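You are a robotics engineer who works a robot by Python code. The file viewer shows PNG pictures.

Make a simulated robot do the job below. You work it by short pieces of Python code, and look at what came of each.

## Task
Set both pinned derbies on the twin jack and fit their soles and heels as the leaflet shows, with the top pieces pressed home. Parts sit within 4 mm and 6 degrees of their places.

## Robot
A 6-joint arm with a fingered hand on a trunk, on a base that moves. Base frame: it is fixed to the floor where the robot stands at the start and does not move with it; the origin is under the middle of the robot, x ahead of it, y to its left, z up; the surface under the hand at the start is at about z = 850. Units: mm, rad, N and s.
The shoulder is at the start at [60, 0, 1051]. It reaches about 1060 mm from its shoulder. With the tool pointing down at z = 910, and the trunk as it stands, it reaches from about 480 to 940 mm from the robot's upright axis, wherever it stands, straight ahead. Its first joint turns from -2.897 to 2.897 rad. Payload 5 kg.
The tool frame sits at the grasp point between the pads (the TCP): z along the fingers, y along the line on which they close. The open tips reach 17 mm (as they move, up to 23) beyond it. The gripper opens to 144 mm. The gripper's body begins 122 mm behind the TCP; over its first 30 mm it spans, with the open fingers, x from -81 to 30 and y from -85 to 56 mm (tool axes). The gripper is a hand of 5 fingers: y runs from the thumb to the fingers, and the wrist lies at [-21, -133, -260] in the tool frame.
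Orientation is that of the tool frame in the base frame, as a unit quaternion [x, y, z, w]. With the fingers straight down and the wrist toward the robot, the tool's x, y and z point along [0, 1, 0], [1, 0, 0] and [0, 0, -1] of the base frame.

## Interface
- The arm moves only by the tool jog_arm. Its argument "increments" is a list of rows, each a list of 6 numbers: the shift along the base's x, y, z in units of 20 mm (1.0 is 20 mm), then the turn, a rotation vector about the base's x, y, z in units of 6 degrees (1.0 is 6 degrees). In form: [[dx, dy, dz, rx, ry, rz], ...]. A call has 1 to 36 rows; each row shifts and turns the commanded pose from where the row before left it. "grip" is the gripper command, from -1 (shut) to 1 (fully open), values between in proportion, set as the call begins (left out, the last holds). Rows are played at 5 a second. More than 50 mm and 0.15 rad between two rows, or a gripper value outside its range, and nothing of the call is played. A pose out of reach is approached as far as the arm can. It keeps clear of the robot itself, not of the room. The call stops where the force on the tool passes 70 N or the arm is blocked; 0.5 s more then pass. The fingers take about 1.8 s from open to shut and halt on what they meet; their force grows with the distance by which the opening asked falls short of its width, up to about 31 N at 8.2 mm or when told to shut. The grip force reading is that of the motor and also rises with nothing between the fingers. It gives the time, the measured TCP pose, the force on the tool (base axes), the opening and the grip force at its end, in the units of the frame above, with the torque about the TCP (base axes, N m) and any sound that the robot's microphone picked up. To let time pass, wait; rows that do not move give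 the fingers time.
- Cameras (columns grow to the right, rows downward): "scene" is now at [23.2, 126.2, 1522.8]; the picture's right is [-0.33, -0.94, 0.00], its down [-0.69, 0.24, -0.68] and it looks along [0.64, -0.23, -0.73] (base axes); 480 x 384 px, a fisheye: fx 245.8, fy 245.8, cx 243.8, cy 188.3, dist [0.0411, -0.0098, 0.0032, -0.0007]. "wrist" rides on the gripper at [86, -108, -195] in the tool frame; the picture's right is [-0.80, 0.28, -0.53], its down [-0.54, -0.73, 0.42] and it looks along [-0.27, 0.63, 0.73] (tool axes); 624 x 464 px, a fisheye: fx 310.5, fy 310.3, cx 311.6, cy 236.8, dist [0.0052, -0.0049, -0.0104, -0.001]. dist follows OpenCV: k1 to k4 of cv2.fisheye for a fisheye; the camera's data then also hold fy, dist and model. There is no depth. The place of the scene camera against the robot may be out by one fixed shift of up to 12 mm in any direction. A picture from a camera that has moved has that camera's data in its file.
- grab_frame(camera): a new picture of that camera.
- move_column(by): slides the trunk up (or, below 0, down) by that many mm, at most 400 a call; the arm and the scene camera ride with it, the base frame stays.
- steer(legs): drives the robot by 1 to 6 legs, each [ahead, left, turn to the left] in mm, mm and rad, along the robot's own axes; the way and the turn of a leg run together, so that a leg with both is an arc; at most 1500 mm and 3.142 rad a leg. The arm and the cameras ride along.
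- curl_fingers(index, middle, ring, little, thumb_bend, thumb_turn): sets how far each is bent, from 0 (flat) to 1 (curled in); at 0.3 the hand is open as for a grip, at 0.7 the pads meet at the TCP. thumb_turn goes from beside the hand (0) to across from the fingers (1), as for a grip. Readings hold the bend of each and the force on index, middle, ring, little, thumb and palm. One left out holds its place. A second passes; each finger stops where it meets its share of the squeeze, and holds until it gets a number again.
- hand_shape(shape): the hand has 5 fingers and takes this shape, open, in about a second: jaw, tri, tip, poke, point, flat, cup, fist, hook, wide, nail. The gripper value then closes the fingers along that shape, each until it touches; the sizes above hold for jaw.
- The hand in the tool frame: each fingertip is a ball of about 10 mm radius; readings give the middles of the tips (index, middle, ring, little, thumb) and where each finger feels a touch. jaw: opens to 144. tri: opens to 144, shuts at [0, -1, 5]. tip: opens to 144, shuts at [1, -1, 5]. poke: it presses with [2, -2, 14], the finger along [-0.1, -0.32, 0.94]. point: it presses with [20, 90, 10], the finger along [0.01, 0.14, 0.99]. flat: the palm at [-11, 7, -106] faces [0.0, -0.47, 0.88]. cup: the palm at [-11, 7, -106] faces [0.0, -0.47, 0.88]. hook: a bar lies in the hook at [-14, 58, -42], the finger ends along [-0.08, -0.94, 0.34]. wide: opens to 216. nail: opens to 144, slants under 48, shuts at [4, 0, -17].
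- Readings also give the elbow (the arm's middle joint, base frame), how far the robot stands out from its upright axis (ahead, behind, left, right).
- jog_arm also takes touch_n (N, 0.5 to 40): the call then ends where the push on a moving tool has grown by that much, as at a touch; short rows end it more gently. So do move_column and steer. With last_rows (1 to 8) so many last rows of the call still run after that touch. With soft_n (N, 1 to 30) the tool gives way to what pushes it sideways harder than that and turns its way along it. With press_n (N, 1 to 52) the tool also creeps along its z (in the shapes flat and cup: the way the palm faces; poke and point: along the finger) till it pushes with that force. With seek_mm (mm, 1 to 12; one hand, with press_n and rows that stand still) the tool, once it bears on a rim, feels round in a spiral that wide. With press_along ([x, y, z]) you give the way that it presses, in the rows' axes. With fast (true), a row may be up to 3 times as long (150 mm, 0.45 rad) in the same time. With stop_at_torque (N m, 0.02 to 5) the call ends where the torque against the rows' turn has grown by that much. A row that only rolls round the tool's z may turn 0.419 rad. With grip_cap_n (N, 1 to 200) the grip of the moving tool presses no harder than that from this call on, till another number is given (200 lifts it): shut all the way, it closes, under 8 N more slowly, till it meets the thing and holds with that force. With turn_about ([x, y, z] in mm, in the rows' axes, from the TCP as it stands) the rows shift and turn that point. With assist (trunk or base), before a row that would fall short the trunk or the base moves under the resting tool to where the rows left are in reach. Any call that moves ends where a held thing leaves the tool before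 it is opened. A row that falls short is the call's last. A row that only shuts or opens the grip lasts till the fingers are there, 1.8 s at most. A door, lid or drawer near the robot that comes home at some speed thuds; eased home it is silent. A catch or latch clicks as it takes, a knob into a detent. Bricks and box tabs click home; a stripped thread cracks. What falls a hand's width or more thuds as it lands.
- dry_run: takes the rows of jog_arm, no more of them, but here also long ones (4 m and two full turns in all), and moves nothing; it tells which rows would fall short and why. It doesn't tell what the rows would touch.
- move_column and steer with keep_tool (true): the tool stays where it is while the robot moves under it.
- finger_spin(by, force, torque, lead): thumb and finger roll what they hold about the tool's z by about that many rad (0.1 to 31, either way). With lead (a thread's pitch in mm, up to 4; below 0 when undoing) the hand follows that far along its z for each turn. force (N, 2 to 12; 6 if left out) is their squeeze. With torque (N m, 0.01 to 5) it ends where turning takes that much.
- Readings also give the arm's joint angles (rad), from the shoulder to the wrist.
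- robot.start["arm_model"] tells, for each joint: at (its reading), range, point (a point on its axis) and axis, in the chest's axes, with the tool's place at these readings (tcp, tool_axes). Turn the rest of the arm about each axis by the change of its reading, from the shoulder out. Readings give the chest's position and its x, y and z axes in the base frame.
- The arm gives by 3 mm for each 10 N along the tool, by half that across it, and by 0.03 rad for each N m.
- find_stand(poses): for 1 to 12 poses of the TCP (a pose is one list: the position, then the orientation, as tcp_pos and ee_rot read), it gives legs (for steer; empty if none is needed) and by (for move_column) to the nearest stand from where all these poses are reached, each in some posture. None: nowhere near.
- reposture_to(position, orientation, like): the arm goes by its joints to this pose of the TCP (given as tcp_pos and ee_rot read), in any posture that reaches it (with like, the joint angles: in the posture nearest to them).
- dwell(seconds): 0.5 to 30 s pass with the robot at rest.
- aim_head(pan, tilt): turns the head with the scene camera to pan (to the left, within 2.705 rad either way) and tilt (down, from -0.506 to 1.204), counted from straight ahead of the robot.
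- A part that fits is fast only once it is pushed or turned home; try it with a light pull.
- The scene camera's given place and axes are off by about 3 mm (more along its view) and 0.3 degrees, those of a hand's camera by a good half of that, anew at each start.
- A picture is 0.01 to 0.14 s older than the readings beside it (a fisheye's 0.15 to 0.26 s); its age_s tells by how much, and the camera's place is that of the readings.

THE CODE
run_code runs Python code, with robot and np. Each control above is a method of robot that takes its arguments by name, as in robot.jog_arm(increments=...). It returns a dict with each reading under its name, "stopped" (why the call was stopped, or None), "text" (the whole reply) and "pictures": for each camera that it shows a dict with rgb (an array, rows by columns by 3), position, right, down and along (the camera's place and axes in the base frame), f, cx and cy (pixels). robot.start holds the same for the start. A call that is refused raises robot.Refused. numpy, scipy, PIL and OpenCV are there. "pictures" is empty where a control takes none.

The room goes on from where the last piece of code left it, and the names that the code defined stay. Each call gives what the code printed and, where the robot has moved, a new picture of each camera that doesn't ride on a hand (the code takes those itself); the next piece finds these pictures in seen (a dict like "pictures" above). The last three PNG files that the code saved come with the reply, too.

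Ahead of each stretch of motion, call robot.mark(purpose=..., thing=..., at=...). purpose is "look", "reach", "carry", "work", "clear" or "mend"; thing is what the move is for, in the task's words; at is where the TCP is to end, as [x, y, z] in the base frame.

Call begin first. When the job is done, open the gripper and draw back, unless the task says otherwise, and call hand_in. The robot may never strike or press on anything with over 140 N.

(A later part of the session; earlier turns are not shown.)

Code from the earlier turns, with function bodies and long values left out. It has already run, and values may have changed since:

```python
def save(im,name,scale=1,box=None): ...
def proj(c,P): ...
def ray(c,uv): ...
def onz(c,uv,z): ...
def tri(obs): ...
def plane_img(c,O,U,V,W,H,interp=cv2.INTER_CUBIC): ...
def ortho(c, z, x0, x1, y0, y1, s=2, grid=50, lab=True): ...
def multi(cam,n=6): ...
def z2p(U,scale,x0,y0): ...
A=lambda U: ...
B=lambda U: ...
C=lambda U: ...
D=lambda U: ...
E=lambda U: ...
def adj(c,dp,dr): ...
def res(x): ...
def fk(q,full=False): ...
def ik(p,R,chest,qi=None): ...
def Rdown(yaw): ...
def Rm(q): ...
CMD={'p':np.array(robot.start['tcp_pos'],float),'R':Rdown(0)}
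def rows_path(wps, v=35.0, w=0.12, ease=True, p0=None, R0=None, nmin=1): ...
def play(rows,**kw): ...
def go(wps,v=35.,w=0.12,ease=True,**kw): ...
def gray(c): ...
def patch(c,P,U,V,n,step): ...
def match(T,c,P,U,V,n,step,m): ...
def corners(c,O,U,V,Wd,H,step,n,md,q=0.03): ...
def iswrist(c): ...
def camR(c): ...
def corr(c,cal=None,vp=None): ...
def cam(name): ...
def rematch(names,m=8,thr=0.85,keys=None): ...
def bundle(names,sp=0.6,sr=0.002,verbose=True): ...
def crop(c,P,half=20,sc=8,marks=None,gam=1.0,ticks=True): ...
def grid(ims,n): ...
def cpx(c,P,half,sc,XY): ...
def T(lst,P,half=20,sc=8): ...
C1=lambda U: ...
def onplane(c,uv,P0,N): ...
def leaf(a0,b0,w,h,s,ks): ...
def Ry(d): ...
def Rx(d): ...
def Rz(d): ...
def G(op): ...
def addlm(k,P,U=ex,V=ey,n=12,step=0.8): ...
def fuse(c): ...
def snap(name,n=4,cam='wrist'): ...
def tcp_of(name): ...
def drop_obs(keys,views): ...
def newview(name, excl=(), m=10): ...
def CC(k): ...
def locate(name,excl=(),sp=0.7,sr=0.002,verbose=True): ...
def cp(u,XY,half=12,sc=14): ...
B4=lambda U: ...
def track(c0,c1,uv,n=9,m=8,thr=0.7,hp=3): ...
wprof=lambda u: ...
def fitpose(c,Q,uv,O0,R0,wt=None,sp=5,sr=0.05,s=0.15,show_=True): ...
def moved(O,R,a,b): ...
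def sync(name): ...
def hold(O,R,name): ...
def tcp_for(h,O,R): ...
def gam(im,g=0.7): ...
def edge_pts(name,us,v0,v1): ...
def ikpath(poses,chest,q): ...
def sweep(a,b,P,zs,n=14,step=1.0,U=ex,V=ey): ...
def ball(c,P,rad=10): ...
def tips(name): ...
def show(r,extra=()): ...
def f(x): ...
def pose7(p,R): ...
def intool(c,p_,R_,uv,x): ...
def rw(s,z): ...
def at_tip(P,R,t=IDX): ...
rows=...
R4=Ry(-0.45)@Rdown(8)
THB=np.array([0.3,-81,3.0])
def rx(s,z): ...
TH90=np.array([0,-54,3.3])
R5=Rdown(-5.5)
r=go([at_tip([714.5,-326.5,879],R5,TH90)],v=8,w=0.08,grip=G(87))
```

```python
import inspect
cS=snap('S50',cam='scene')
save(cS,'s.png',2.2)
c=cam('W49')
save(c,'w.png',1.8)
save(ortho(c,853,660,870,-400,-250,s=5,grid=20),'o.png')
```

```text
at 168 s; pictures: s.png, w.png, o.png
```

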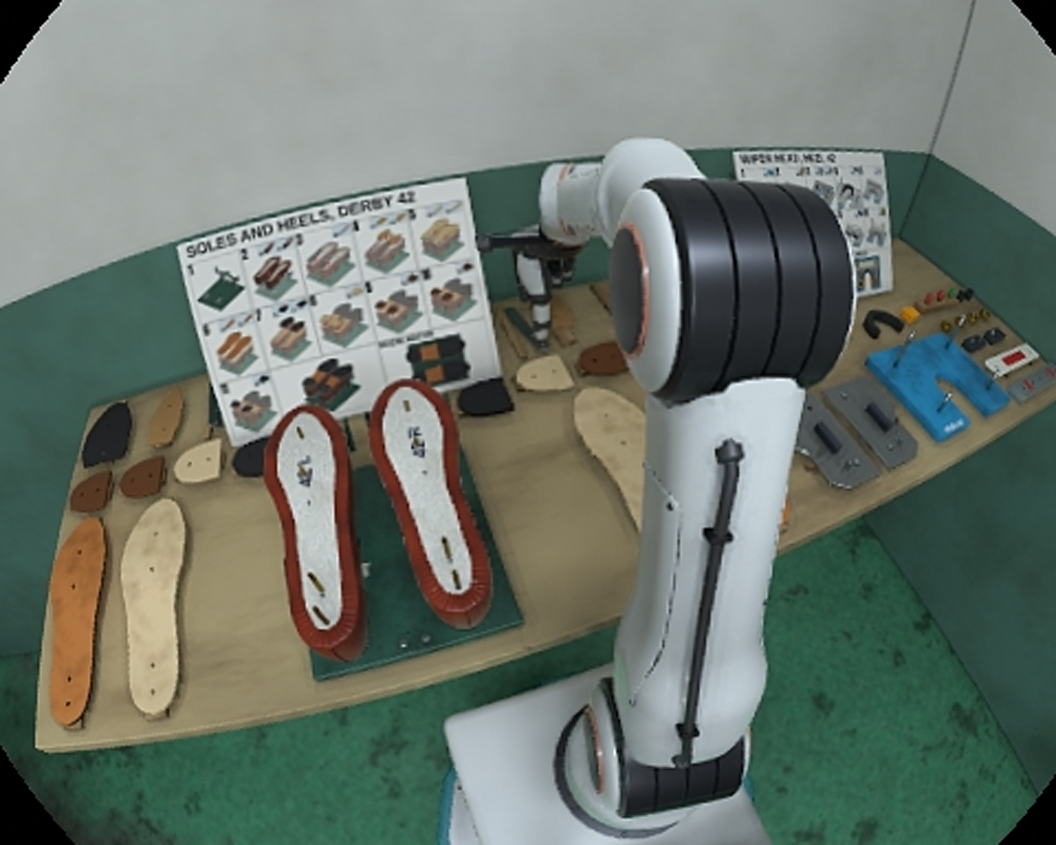

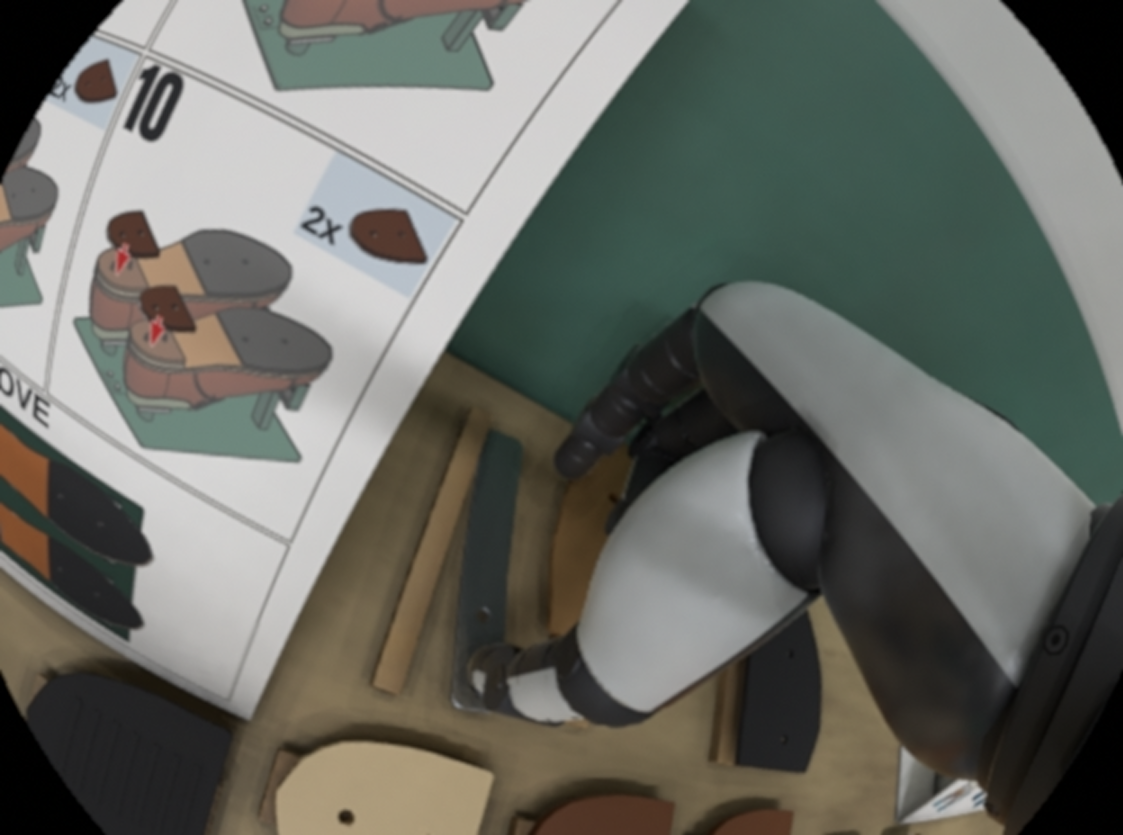

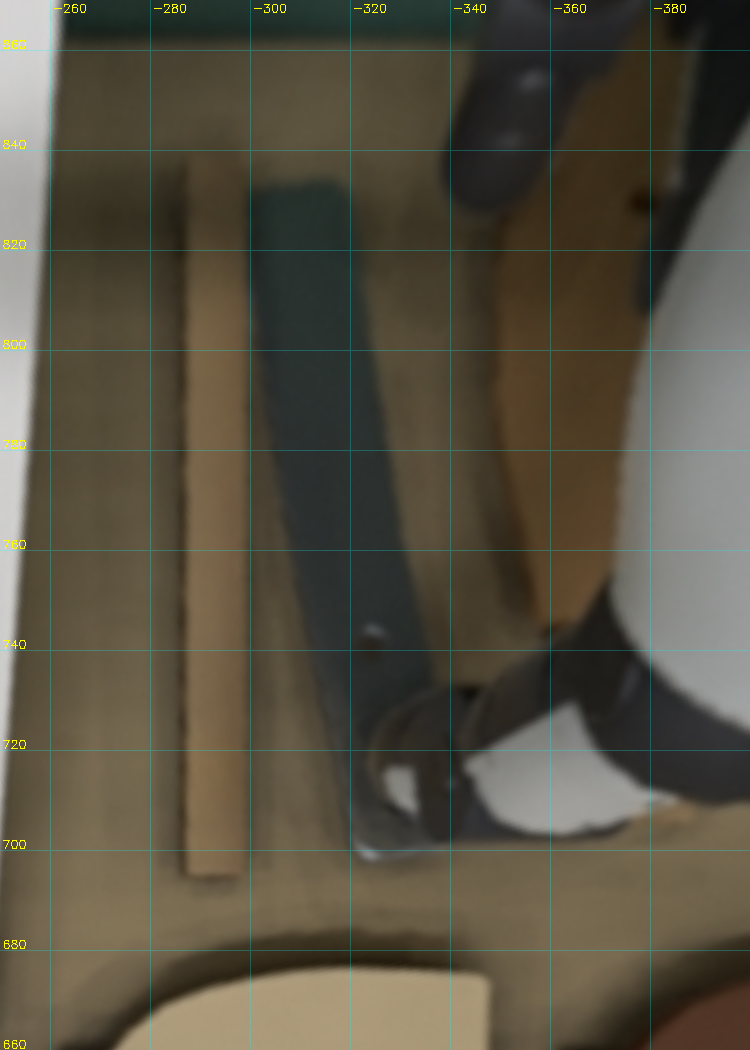

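```python
print([(u,round(float(wprof(u)),1)) for u in range(-50,200,10)])
print(tips('W49').round(1), tcp_of('W49')[0].round(1))
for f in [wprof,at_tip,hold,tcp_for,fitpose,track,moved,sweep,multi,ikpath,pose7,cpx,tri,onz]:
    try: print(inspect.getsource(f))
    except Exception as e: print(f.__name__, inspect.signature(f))
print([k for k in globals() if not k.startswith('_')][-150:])
```

```text
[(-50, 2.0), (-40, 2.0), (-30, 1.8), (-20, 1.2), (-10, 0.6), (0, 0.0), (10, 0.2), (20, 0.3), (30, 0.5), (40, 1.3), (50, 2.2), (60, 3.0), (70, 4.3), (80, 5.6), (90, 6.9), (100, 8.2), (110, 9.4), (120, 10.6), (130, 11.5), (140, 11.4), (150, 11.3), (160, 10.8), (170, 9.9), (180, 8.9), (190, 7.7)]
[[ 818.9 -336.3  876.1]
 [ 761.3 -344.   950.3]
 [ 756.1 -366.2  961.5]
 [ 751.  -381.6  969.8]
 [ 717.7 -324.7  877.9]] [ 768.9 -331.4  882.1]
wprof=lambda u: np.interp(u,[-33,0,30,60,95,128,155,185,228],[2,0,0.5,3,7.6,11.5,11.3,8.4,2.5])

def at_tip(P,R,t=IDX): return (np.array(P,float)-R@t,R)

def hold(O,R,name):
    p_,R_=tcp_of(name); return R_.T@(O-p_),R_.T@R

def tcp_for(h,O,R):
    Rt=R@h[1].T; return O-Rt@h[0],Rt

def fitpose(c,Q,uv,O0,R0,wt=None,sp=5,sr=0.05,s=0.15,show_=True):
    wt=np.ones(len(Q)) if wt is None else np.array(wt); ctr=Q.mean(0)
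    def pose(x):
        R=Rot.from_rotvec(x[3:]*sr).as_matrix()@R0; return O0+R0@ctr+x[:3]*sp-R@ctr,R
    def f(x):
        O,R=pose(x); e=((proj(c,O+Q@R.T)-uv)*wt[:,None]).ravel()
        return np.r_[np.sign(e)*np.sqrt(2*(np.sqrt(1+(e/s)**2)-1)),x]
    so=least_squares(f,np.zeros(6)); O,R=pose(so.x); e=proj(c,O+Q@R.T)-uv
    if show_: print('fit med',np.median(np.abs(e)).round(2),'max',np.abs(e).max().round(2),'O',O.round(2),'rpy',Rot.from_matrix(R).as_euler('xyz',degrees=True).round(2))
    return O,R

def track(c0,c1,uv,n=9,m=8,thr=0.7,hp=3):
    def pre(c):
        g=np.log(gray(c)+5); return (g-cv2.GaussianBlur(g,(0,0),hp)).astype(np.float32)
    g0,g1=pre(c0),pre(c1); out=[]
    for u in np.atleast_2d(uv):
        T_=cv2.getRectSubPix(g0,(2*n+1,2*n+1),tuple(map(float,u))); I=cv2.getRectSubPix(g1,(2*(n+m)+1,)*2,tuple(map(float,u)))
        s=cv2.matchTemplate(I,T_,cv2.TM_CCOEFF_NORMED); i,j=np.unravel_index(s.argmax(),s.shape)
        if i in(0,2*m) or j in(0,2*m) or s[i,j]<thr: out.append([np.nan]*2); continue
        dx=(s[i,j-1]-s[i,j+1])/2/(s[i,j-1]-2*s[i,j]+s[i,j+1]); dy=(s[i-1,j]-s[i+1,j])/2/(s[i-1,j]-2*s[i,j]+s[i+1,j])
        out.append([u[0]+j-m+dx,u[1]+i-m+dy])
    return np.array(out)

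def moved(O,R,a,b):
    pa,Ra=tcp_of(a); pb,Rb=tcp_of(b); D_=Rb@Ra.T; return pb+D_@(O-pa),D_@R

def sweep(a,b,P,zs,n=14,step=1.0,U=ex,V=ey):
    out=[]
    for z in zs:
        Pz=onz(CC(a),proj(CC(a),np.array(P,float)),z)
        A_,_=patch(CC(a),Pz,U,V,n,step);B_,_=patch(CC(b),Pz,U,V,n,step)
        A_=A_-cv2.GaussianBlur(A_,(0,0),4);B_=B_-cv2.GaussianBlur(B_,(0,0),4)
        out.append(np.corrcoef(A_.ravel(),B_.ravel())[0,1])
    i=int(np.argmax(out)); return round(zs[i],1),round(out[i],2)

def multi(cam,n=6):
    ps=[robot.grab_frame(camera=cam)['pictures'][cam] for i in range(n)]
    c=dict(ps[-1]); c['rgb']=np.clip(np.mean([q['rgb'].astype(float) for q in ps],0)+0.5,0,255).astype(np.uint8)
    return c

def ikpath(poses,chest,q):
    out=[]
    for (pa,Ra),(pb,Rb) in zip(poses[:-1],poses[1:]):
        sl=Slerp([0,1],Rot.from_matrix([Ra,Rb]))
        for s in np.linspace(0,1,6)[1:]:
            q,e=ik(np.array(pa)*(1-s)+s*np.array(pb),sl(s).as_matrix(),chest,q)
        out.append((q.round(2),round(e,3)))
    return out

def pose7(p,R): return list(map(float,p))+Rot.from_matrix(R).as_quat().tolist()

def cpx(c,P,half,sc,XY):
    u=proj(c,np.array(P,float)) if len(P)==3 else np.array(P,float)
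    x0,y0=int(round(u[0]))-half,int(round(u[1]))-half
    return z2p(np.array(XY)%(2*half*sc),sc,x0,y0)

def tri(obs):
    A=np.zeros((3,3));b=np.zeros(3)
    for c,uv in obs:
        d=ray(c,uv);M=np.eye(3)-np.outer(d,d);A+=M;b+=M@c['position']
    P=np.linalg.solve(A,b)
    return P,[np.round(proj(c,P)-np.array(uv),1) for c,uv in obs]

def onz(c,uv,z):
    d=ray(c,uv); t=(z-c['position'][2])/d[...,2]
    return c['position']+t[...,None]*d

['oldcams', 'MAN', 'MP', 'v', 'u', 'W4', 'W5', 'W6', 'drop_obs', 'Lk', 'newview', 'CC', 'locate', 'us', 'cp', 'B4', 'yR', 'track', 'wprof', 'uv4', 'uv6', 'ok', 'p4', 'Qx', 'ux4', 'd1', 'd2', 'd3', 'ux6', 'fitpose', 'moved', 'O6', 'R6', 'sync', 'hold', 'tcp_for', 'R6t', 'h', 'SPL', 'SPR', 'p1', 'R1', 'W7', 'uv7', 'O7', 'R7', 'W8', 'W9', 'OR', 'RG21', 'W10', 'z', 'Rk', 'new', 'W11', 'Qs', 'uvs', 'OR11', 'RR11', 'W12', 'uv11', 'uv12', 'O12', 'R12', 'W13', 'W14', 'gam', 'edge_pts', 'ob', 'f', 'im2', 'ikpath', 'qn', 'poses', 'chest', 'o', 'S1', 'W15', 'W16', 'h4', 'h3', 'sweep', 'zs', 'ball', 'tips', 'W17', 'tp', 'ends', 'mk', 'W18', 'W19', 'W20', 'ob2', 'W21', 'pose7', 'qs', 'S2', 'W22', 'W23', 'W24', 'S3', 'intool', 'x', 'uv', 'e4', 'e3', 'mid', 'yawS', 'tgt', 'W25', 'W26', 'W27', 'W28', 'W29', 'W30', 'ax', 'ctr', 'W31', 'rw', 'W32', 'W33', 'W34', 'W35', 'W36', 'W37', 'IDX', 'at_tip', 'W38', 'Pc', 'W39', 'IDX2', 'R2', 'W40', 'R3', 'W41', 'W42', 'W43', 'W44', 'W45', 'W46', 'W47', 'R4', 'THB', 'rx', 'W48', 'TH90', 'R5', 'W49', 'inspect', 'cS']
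at 168 s; pictures: none, as the robot has not moved
```

```python
sync('W49')
THc=np.array([1.6,-51.7,4.0])
R6a=Rdown(-4)
pA,_=at_tip([714.3,-326.0,873.5],R6a,THc)
pB,_=at_tip([714.3,-326.0,864.0],R6a,THc)
print(pA,pB)
robot.mark(purpose='mend',thing='right shank',at=pB.tolist())
r=go([(pA,R6a),(pB,R6a)],v=3.0,touch_n=3.0,ease=False); show(r,['finger forces','fingertips'])
c=snap('W50'); locate('W50'); print(tips('W50').round(1))
save(crop(cam('W50'),[765,-315,855],half=110,sc=5,gam=0.7),'w.png')
```

```text
[ 765.76245104 -331.20251217  877.5       ] [ 765.76245104 -331.20251217  868.        ]
tcp_pos: [765.5, -331.4, 871.3] | wrist_force: [0.2, 0.3, 2.1] | torque: [0.01, 0.16, 0.02] | opening: 85.8 | grasp_force: 0.1 | finger forces: [0.0, 0.0, 0.0, 0.0, 2.4, 0.1] | fingertips: [[-0.5, 54.8, 5.8], [-11.2, -5.8, -67.2], [-34.7, -9.9, -78.9], [-51.6, -12.5, -88.3], [0.3, -54.3, 3.4]]
W50 6 pts, med 0.13 vp [-0.4  0.4 -0.9] [ 0.08 -0.12 -0.04] tcp [ 765.3 -330.8  869.3]
[[ 819.9 -335.4  863.4]
 [ 758.8 -341.4  936.5]
 [ 753.  -364.5  948.3]
 [ 749.1 -381.1  957.7]
 [ 711.2 -326.5  865.9]]
at 170 s; pictures: scene, w.png
```

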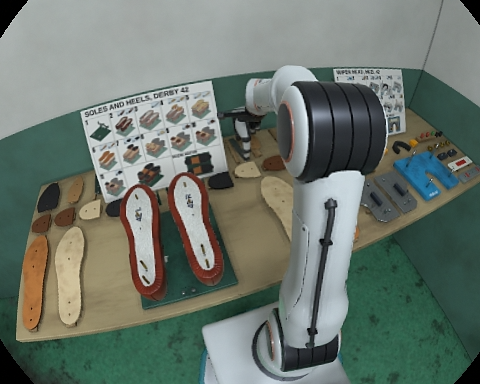

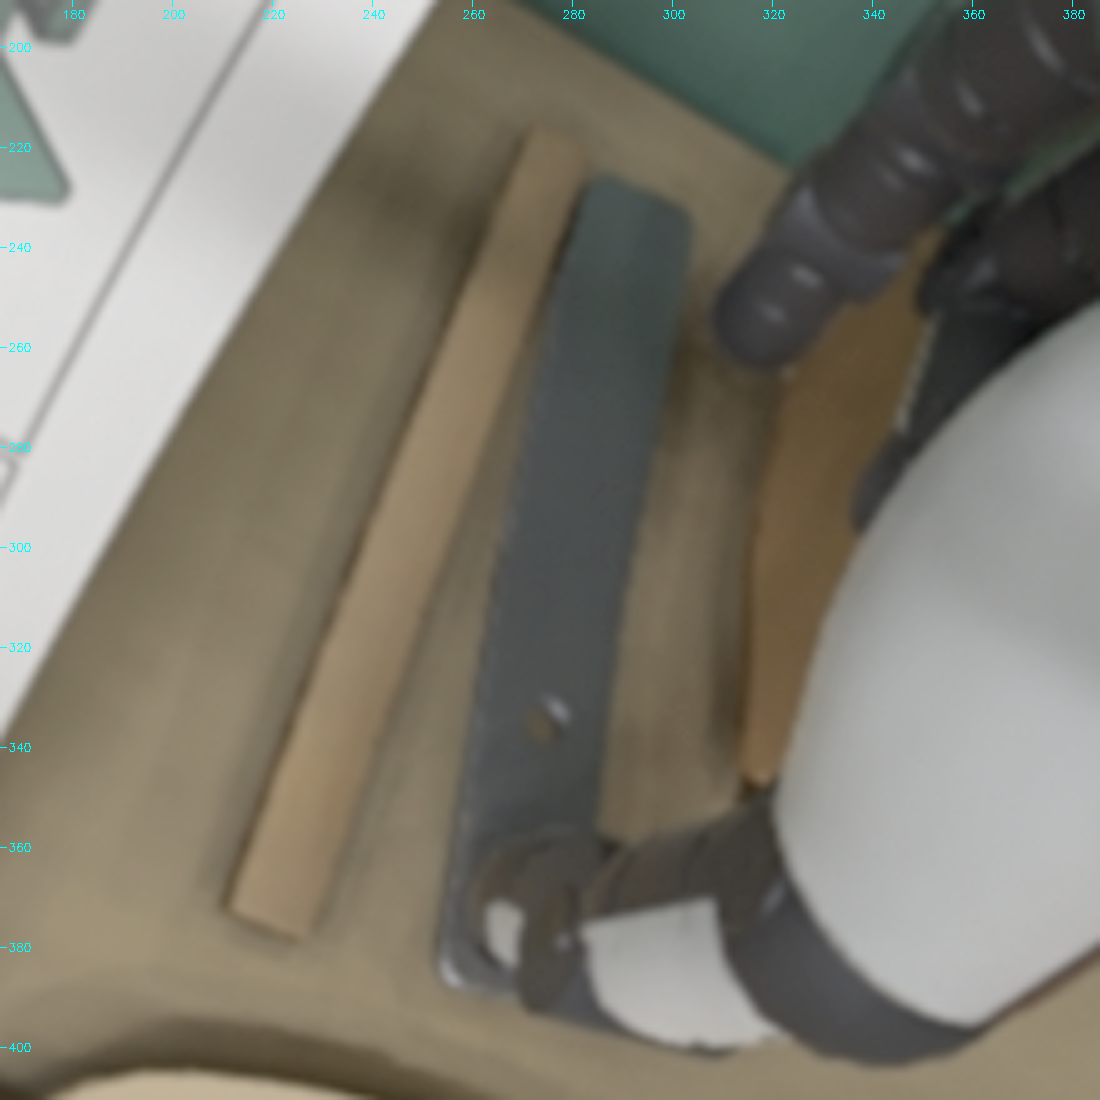

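```python
ims=[crop(cam(k),[825,-312,858],half=30,sc=12,gam=0.7) for k in('W49','W50')]
save(grid(ims,2),'w.png')
for z in (853.7,860,864,868):
    pass
ims=[ortho(cam('W49'),853.7,780,850,-345,-280,s=7,grid=10)]+[ortho(cam('W50'),z,780,850,-345,-280,s=7,grid=10) for z in (860,864,868)]
save(gam(grid(ims,4),0.7),'o.png')
```

```text
at 170 s; pictures: w.png, o.png
```

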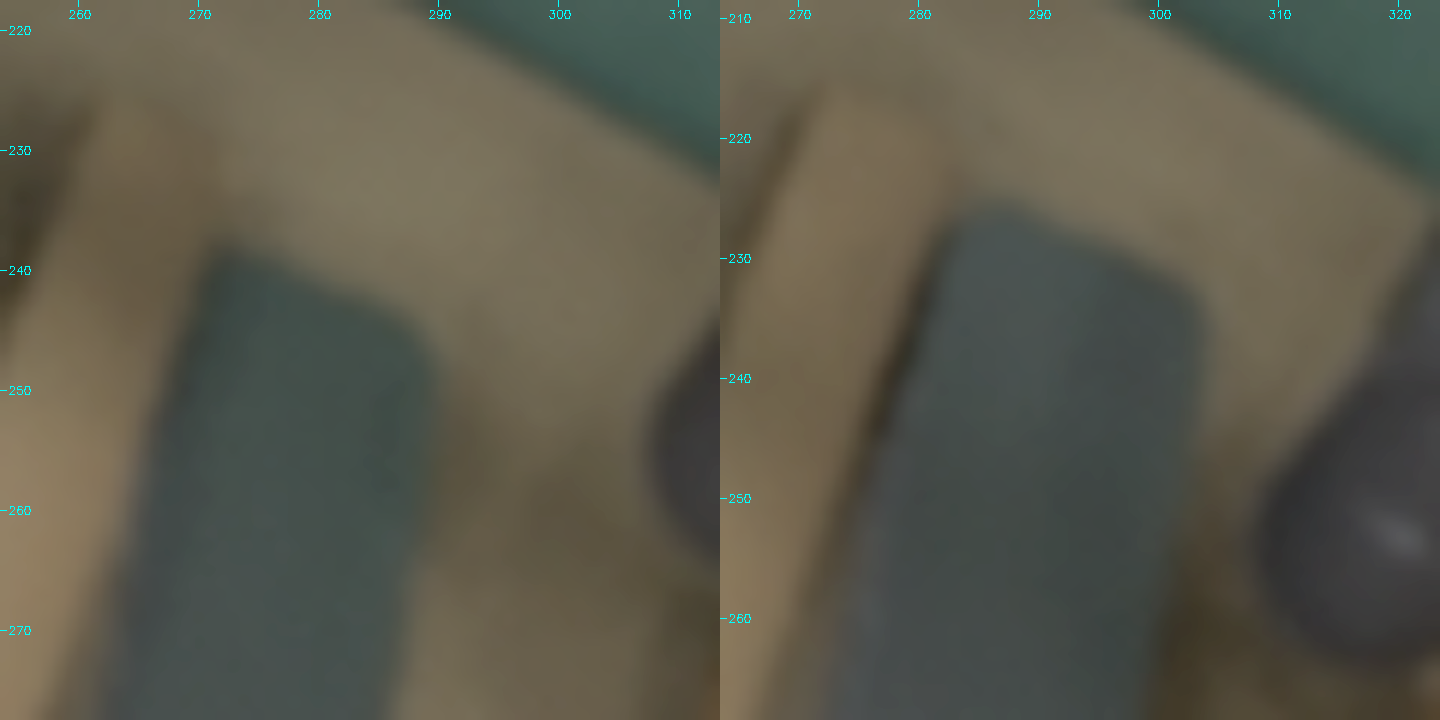

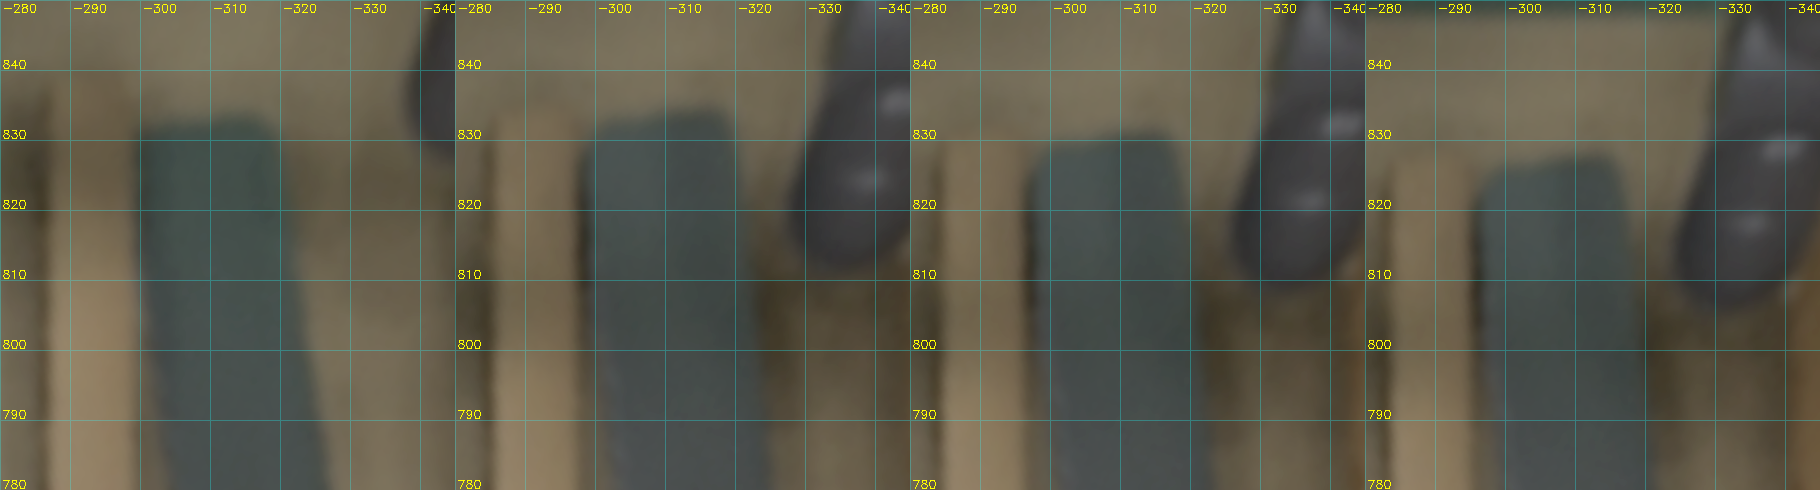

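```python
ims=[ortho(cam('W49'),z,685,765,-345,-280,s=7,grid=10) for z in (860.7,856)]+[ortho(cam('W50'),z,685,765,-345,-280,s=7,grid=10) for z in (853,856)]
save(gam(grid(ims,4),0.7),'o.png')
print(cam('W49')['position'],cam('W50')['position'])
```

```text
[ 671.11092755 -238.45836348 1077.16188704] [ 666.31447854 -238.65430451 1064.10817443]
at 170 s; pictures: o.png
```

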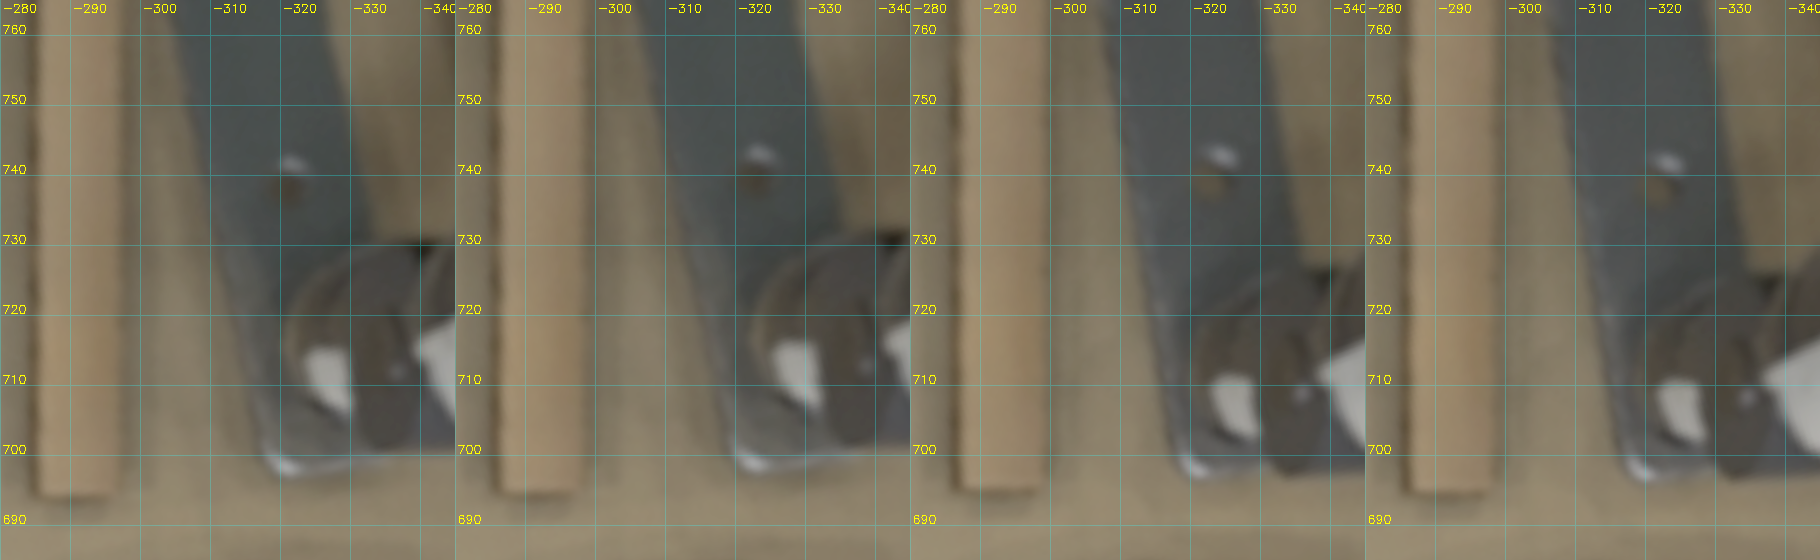

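```python
THc=np.array([0.3,-54.3,3.4])
Pth=CMD['p']+CMD['R']@THc+[0,0,-0.8]
print(Pth)
wps=[at_tip(Pth,Rdown(a),THc) for a in (-3,1,6.5)]
robot.mark(purpose='mend',thing='right shank',at=wps[-1][0].tolist())
r=go(wps,v=6,w=0.022); show(r,['finger forces','fingertips'])
c=snap('W51'); locate('W51'); print(tips('W51').round(1))
save(crop(cam('W51'),[765,-315,855],half=110,sc=5,gam=0.7),'w.png')
save(gam(grid([ortho(cam('W51'),z,680,860,-350,-270,s=5,grid=10) for z in (853,858,864)],3),0.7),'o.png')
```

```text
[ 711.61565005 -327.11546643  863.8       ]
tcp_pos: [764.1, -323.2, 870.9] | wrist_force: [-2.0, -2.2, 4.3] | torque: [0.0, 0.24, -0.06] | opening: 75.7 | grasp_force: 8.9 | finger forces: [0.8, 0.0, 0.0, 0.0, 6.7, 0.0] | fingertips: [[-0.3, 44.0, 5.4], [-12.5, -5.6, -71.4], [-34.5, -9.6, -82.5], [-51.2, -11.4, -90.2], [-0.8, -49.5, 4.4]]
W51 9 pts, med 0.25 vp [ 0.9  1.  -1.1] [ 0.09 -0.16  0.05] tcp [ 765.3 -321.7  868.6]
[[ 809.  -317.3  862.9]
 [ 761.5 -334.3  940.1]
 [ 759.9 -356.6  951.4]
 [ 760.  -373.3  959.2]
 [ 716.1 -327.9  864.5]]
at 172 s; pictures: scene, w.png, o.png
```

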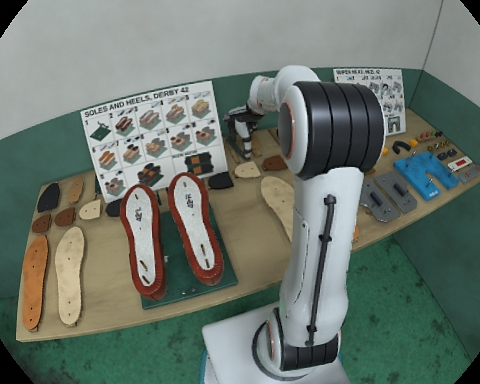

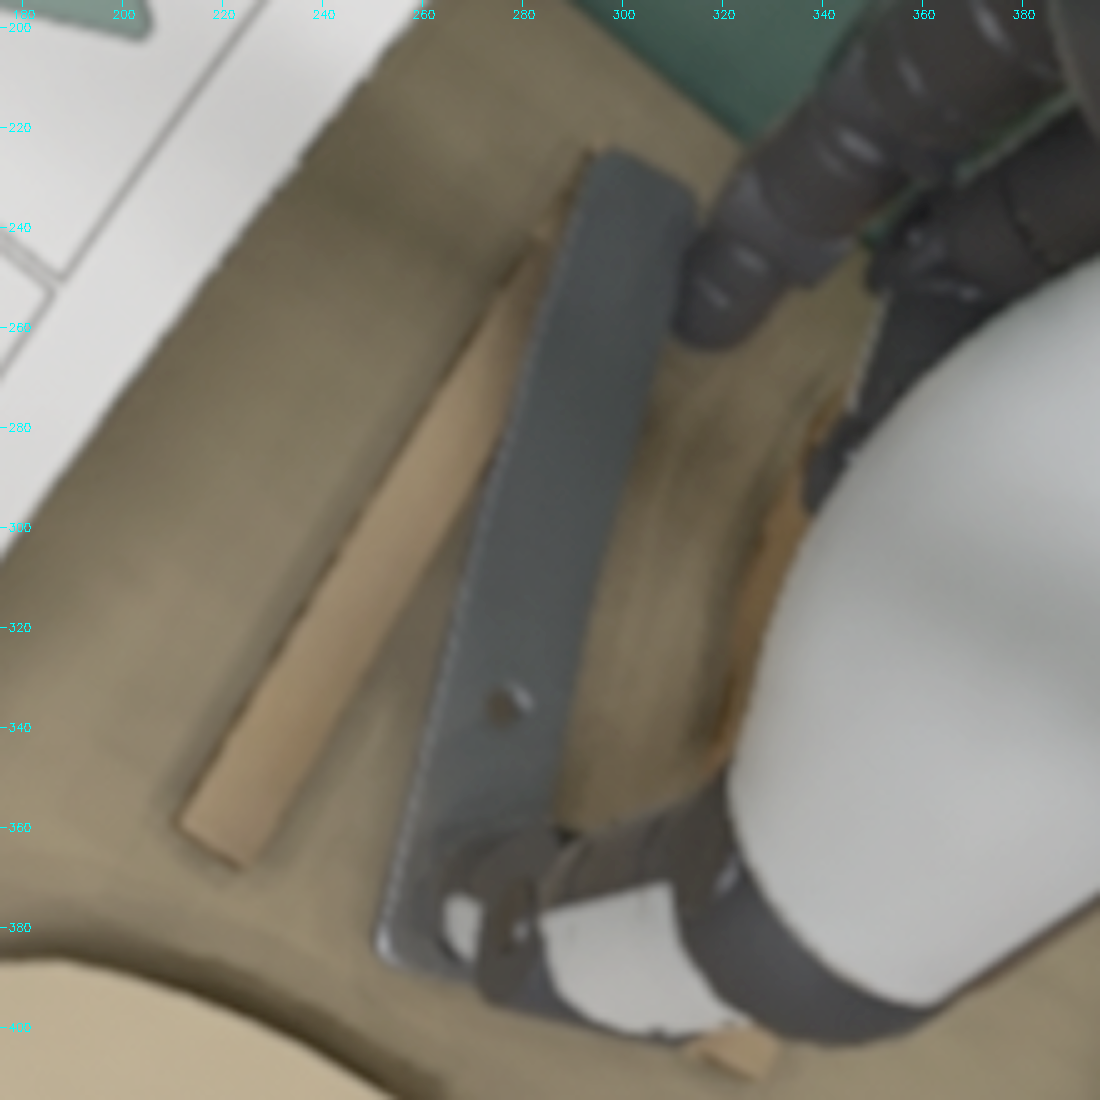

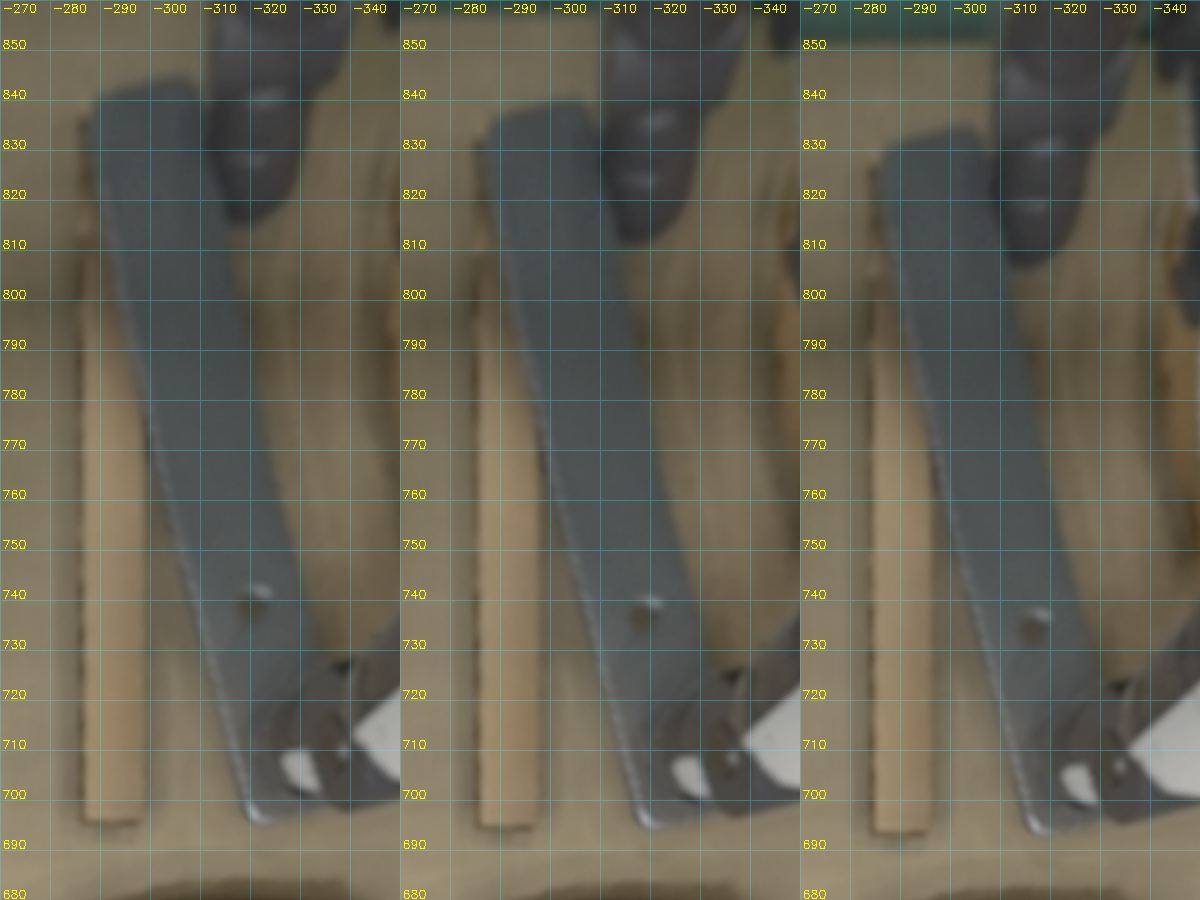

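```python
sync('W51')
IXc=np.array([0.0,54.5,5.8]); THc=np.array([0.3,-55.0,3.4])
def Rlean(yaw,pitch):  # pitch>0: thumb lower, hand leans back toward the thumb
    return Rz(yaw)@Ry(-pitch)@Rdown(0)
Rq=Rlean(30,3)
print((Rq@(THc-IXc)).round(1))
p_up=CMD['p']+[0,0,14]
pq,_=at_tip([812,-292.5,888],Rq,IXc)
robot.mark(purpose='mend',thing='right shank',at=pq.tolist())
r=go([(p_up,CMD['R']),(pq,Rq)],v=7,w=0.07,grip=G(90)); show(r,['finger forces','fingertips'])
c=snap('W52'); locate('W52'); print(tips('W52').round(1))
save(crop(cam('W52'),[765,-315,855],half=110,sc=5,gam=0.7),'w.png')
save(gam(grid([ortho(cam('W52'),z,680,860,-350,-270,s=5,grid=10) for z in (853,858,864)],3),0.7),'o.png')
```

```text
[-95.  -54.5  -3.3]
tcp_pos: [763.8, -318.8, 890.0] | wrist_force: [-0.1, -0.9, -0.3] | torque: [0.0, 0.04, -0.02] | opening: 89.9 | grasp_force: 0.0 | finger forces: [0.0, 0.0, 0.0, 0.1, 0.1, 0.0] | fingertips: [[-0.1, 55.6, 5.9], [-12.0, -5.1, -67.5], [-34.6, -10.2, -78.9], [-52.4, -11.8, -87.6], [0.5, -55.7, 3.7]]
W52 20 pts, med 0.26 vp [ 0.8  1.3 -0.7] [ 0.16 -0.3   0.26] tcp [ 765.2 -318.4  888.7]
[[ 813.4 -290.2  886.2]
 [ 763.4 -333.5  955.8]
 [ 769.9 -355.9  966.8]
 [ 777.1 -372.3  975.4]
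 [ 717.2 -346.1  881.7]]
at 175 s; pictures: scene, w.png, o.png
```

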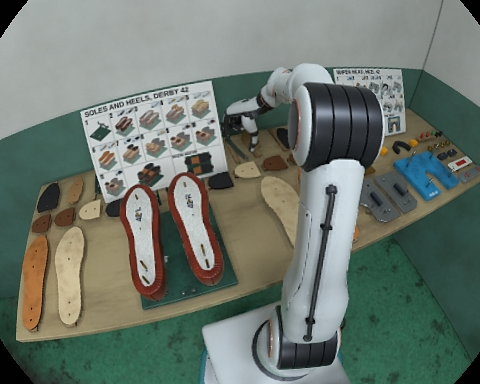

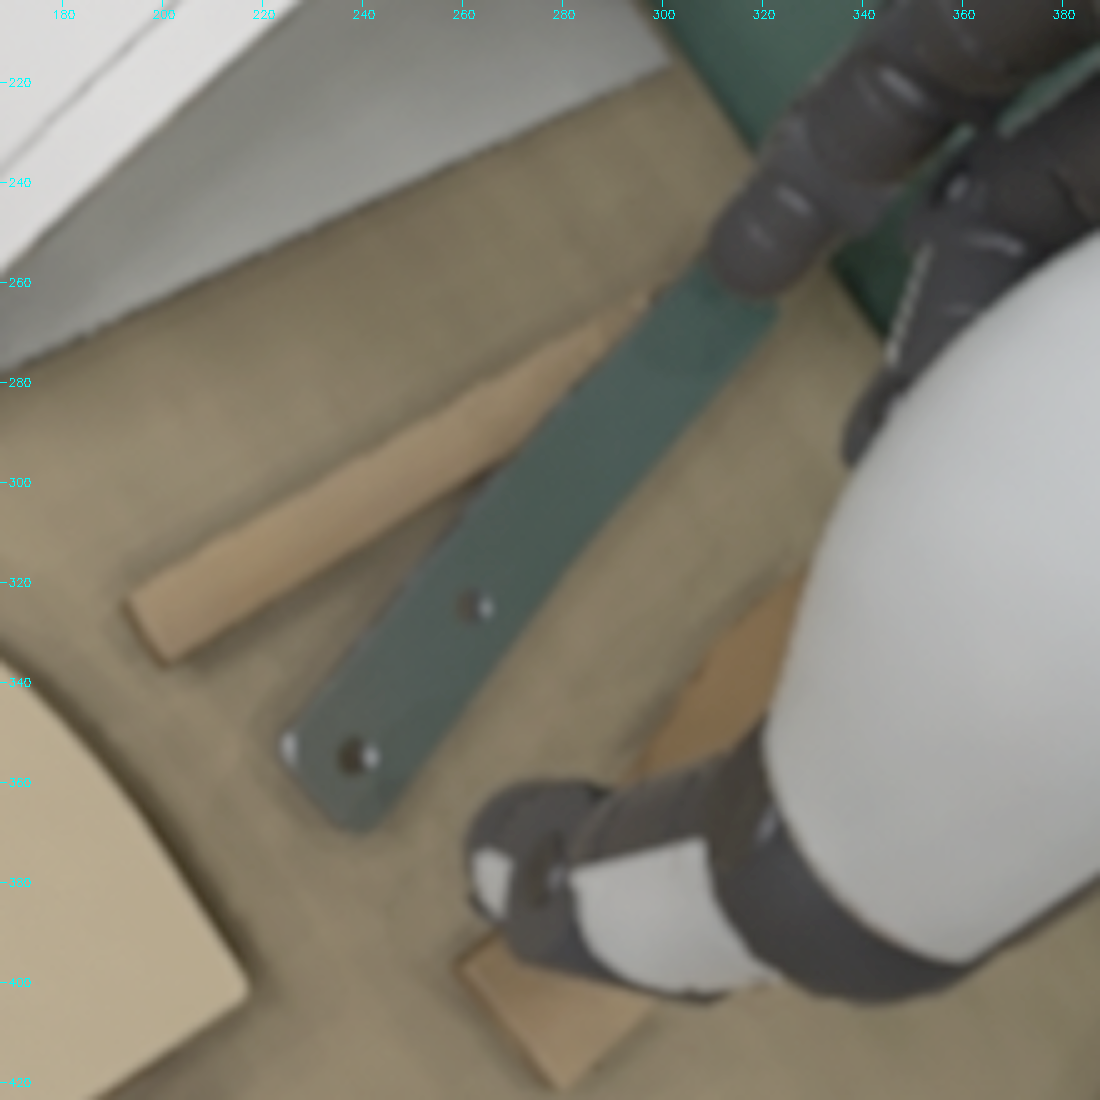

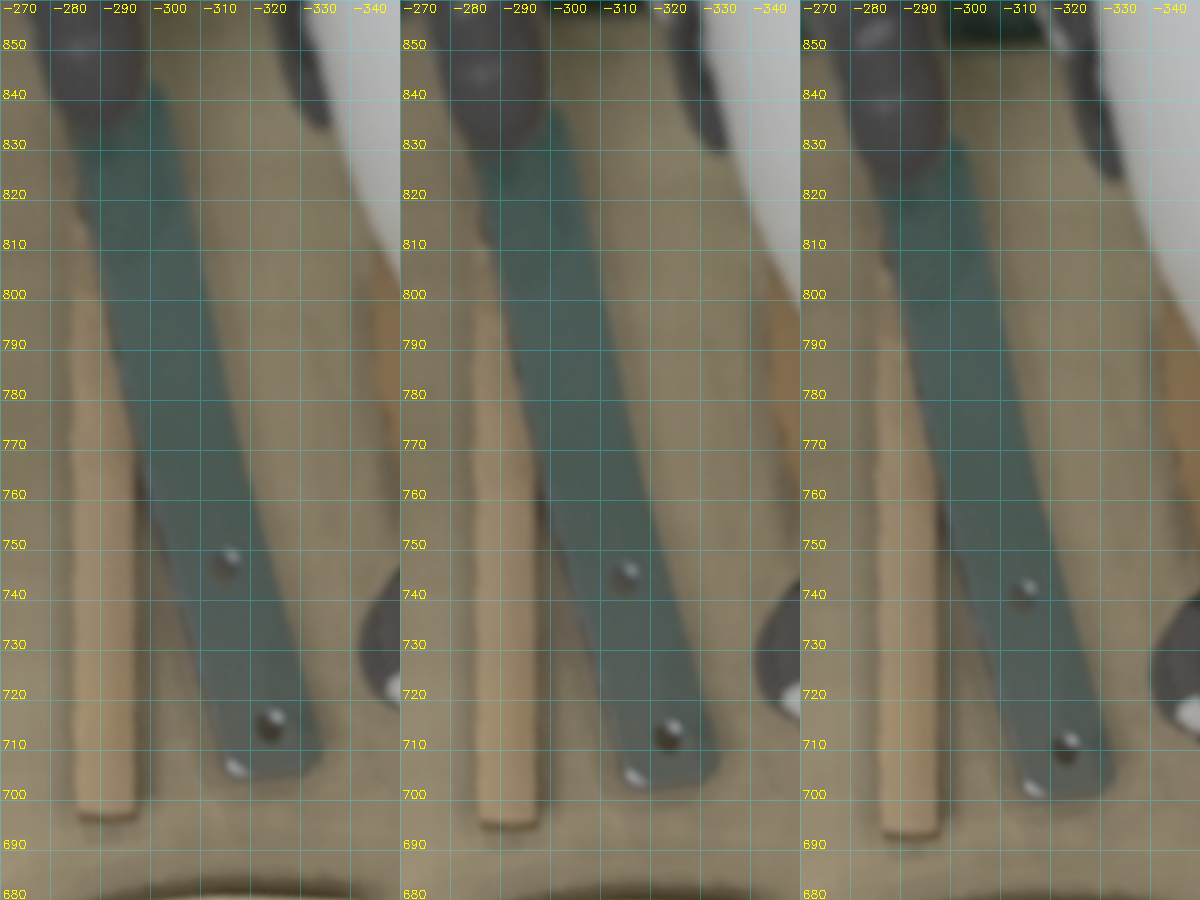

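```python
sync('W52')
IXc=np.array([-0.1,55.6,5.9]); THc=np.array([0.5,-55.7,3.7])
Rq=Rlean(28.5,2.3)
pA,_=at_tip([823,-292.3,881],Rq,IXc); pB,_=at_tip([823,-292.3,870.3],Rq,IXc)
robot.mark(purpose='mend',thing='right shank',at=pB.tolist())
r=go([(pA,Rq),(pB,Rq)],v=3.5,touch_n=4.0,ease=False); show(r,['finger forces','fingertips'])
c=snap('W53'); locate('W53'); print(tips('W53').round(1))
save(crop(cam('W53'),[765,-315,855],half=110,sc=5,gam=0.7),'w.png')
save(gam(grid([ortho(cam('W53'),z,680,860,-350,-270,s=5,grid=10) for z in (857,862,868)],3),0.7),'o.png')
```

```text
tcp_pos: [772.9, -321.0, 876.8] | wrist_force: [0.2, 0.4, 1.2] | torque: [0.04, -0.03, 0.02] | opening: 90.1 | grasp_force: 0.1 | finger forces: [0.9, 0.1, 0.0, 0.1, 0.1, 0.1] | fingertips: [[0.0, 55.1, 5.1], [-12.0, -5.1, -67.5], [-34.6, -10.2, -78.9], [-52.4, -11.8, -87.6], [0.5, -55.7, 3.7]]
W53 14 pts, med 0.27 vp [ 1.1  2.7 -0.4] [ 0.14 -0.17  0.27] tcp [ 774.2 -318.3  876.6]
[[ 822.7 -291.7  873.8]
 [ 773.3 -332.9  943.8]
 [ 779.3 -355.5  954.9]
 [ 786.1 -372.1  963.4]
 [ 725.3 -344.5  870.6]]
at 176 s; pictures: scene, w.png, o.png
```

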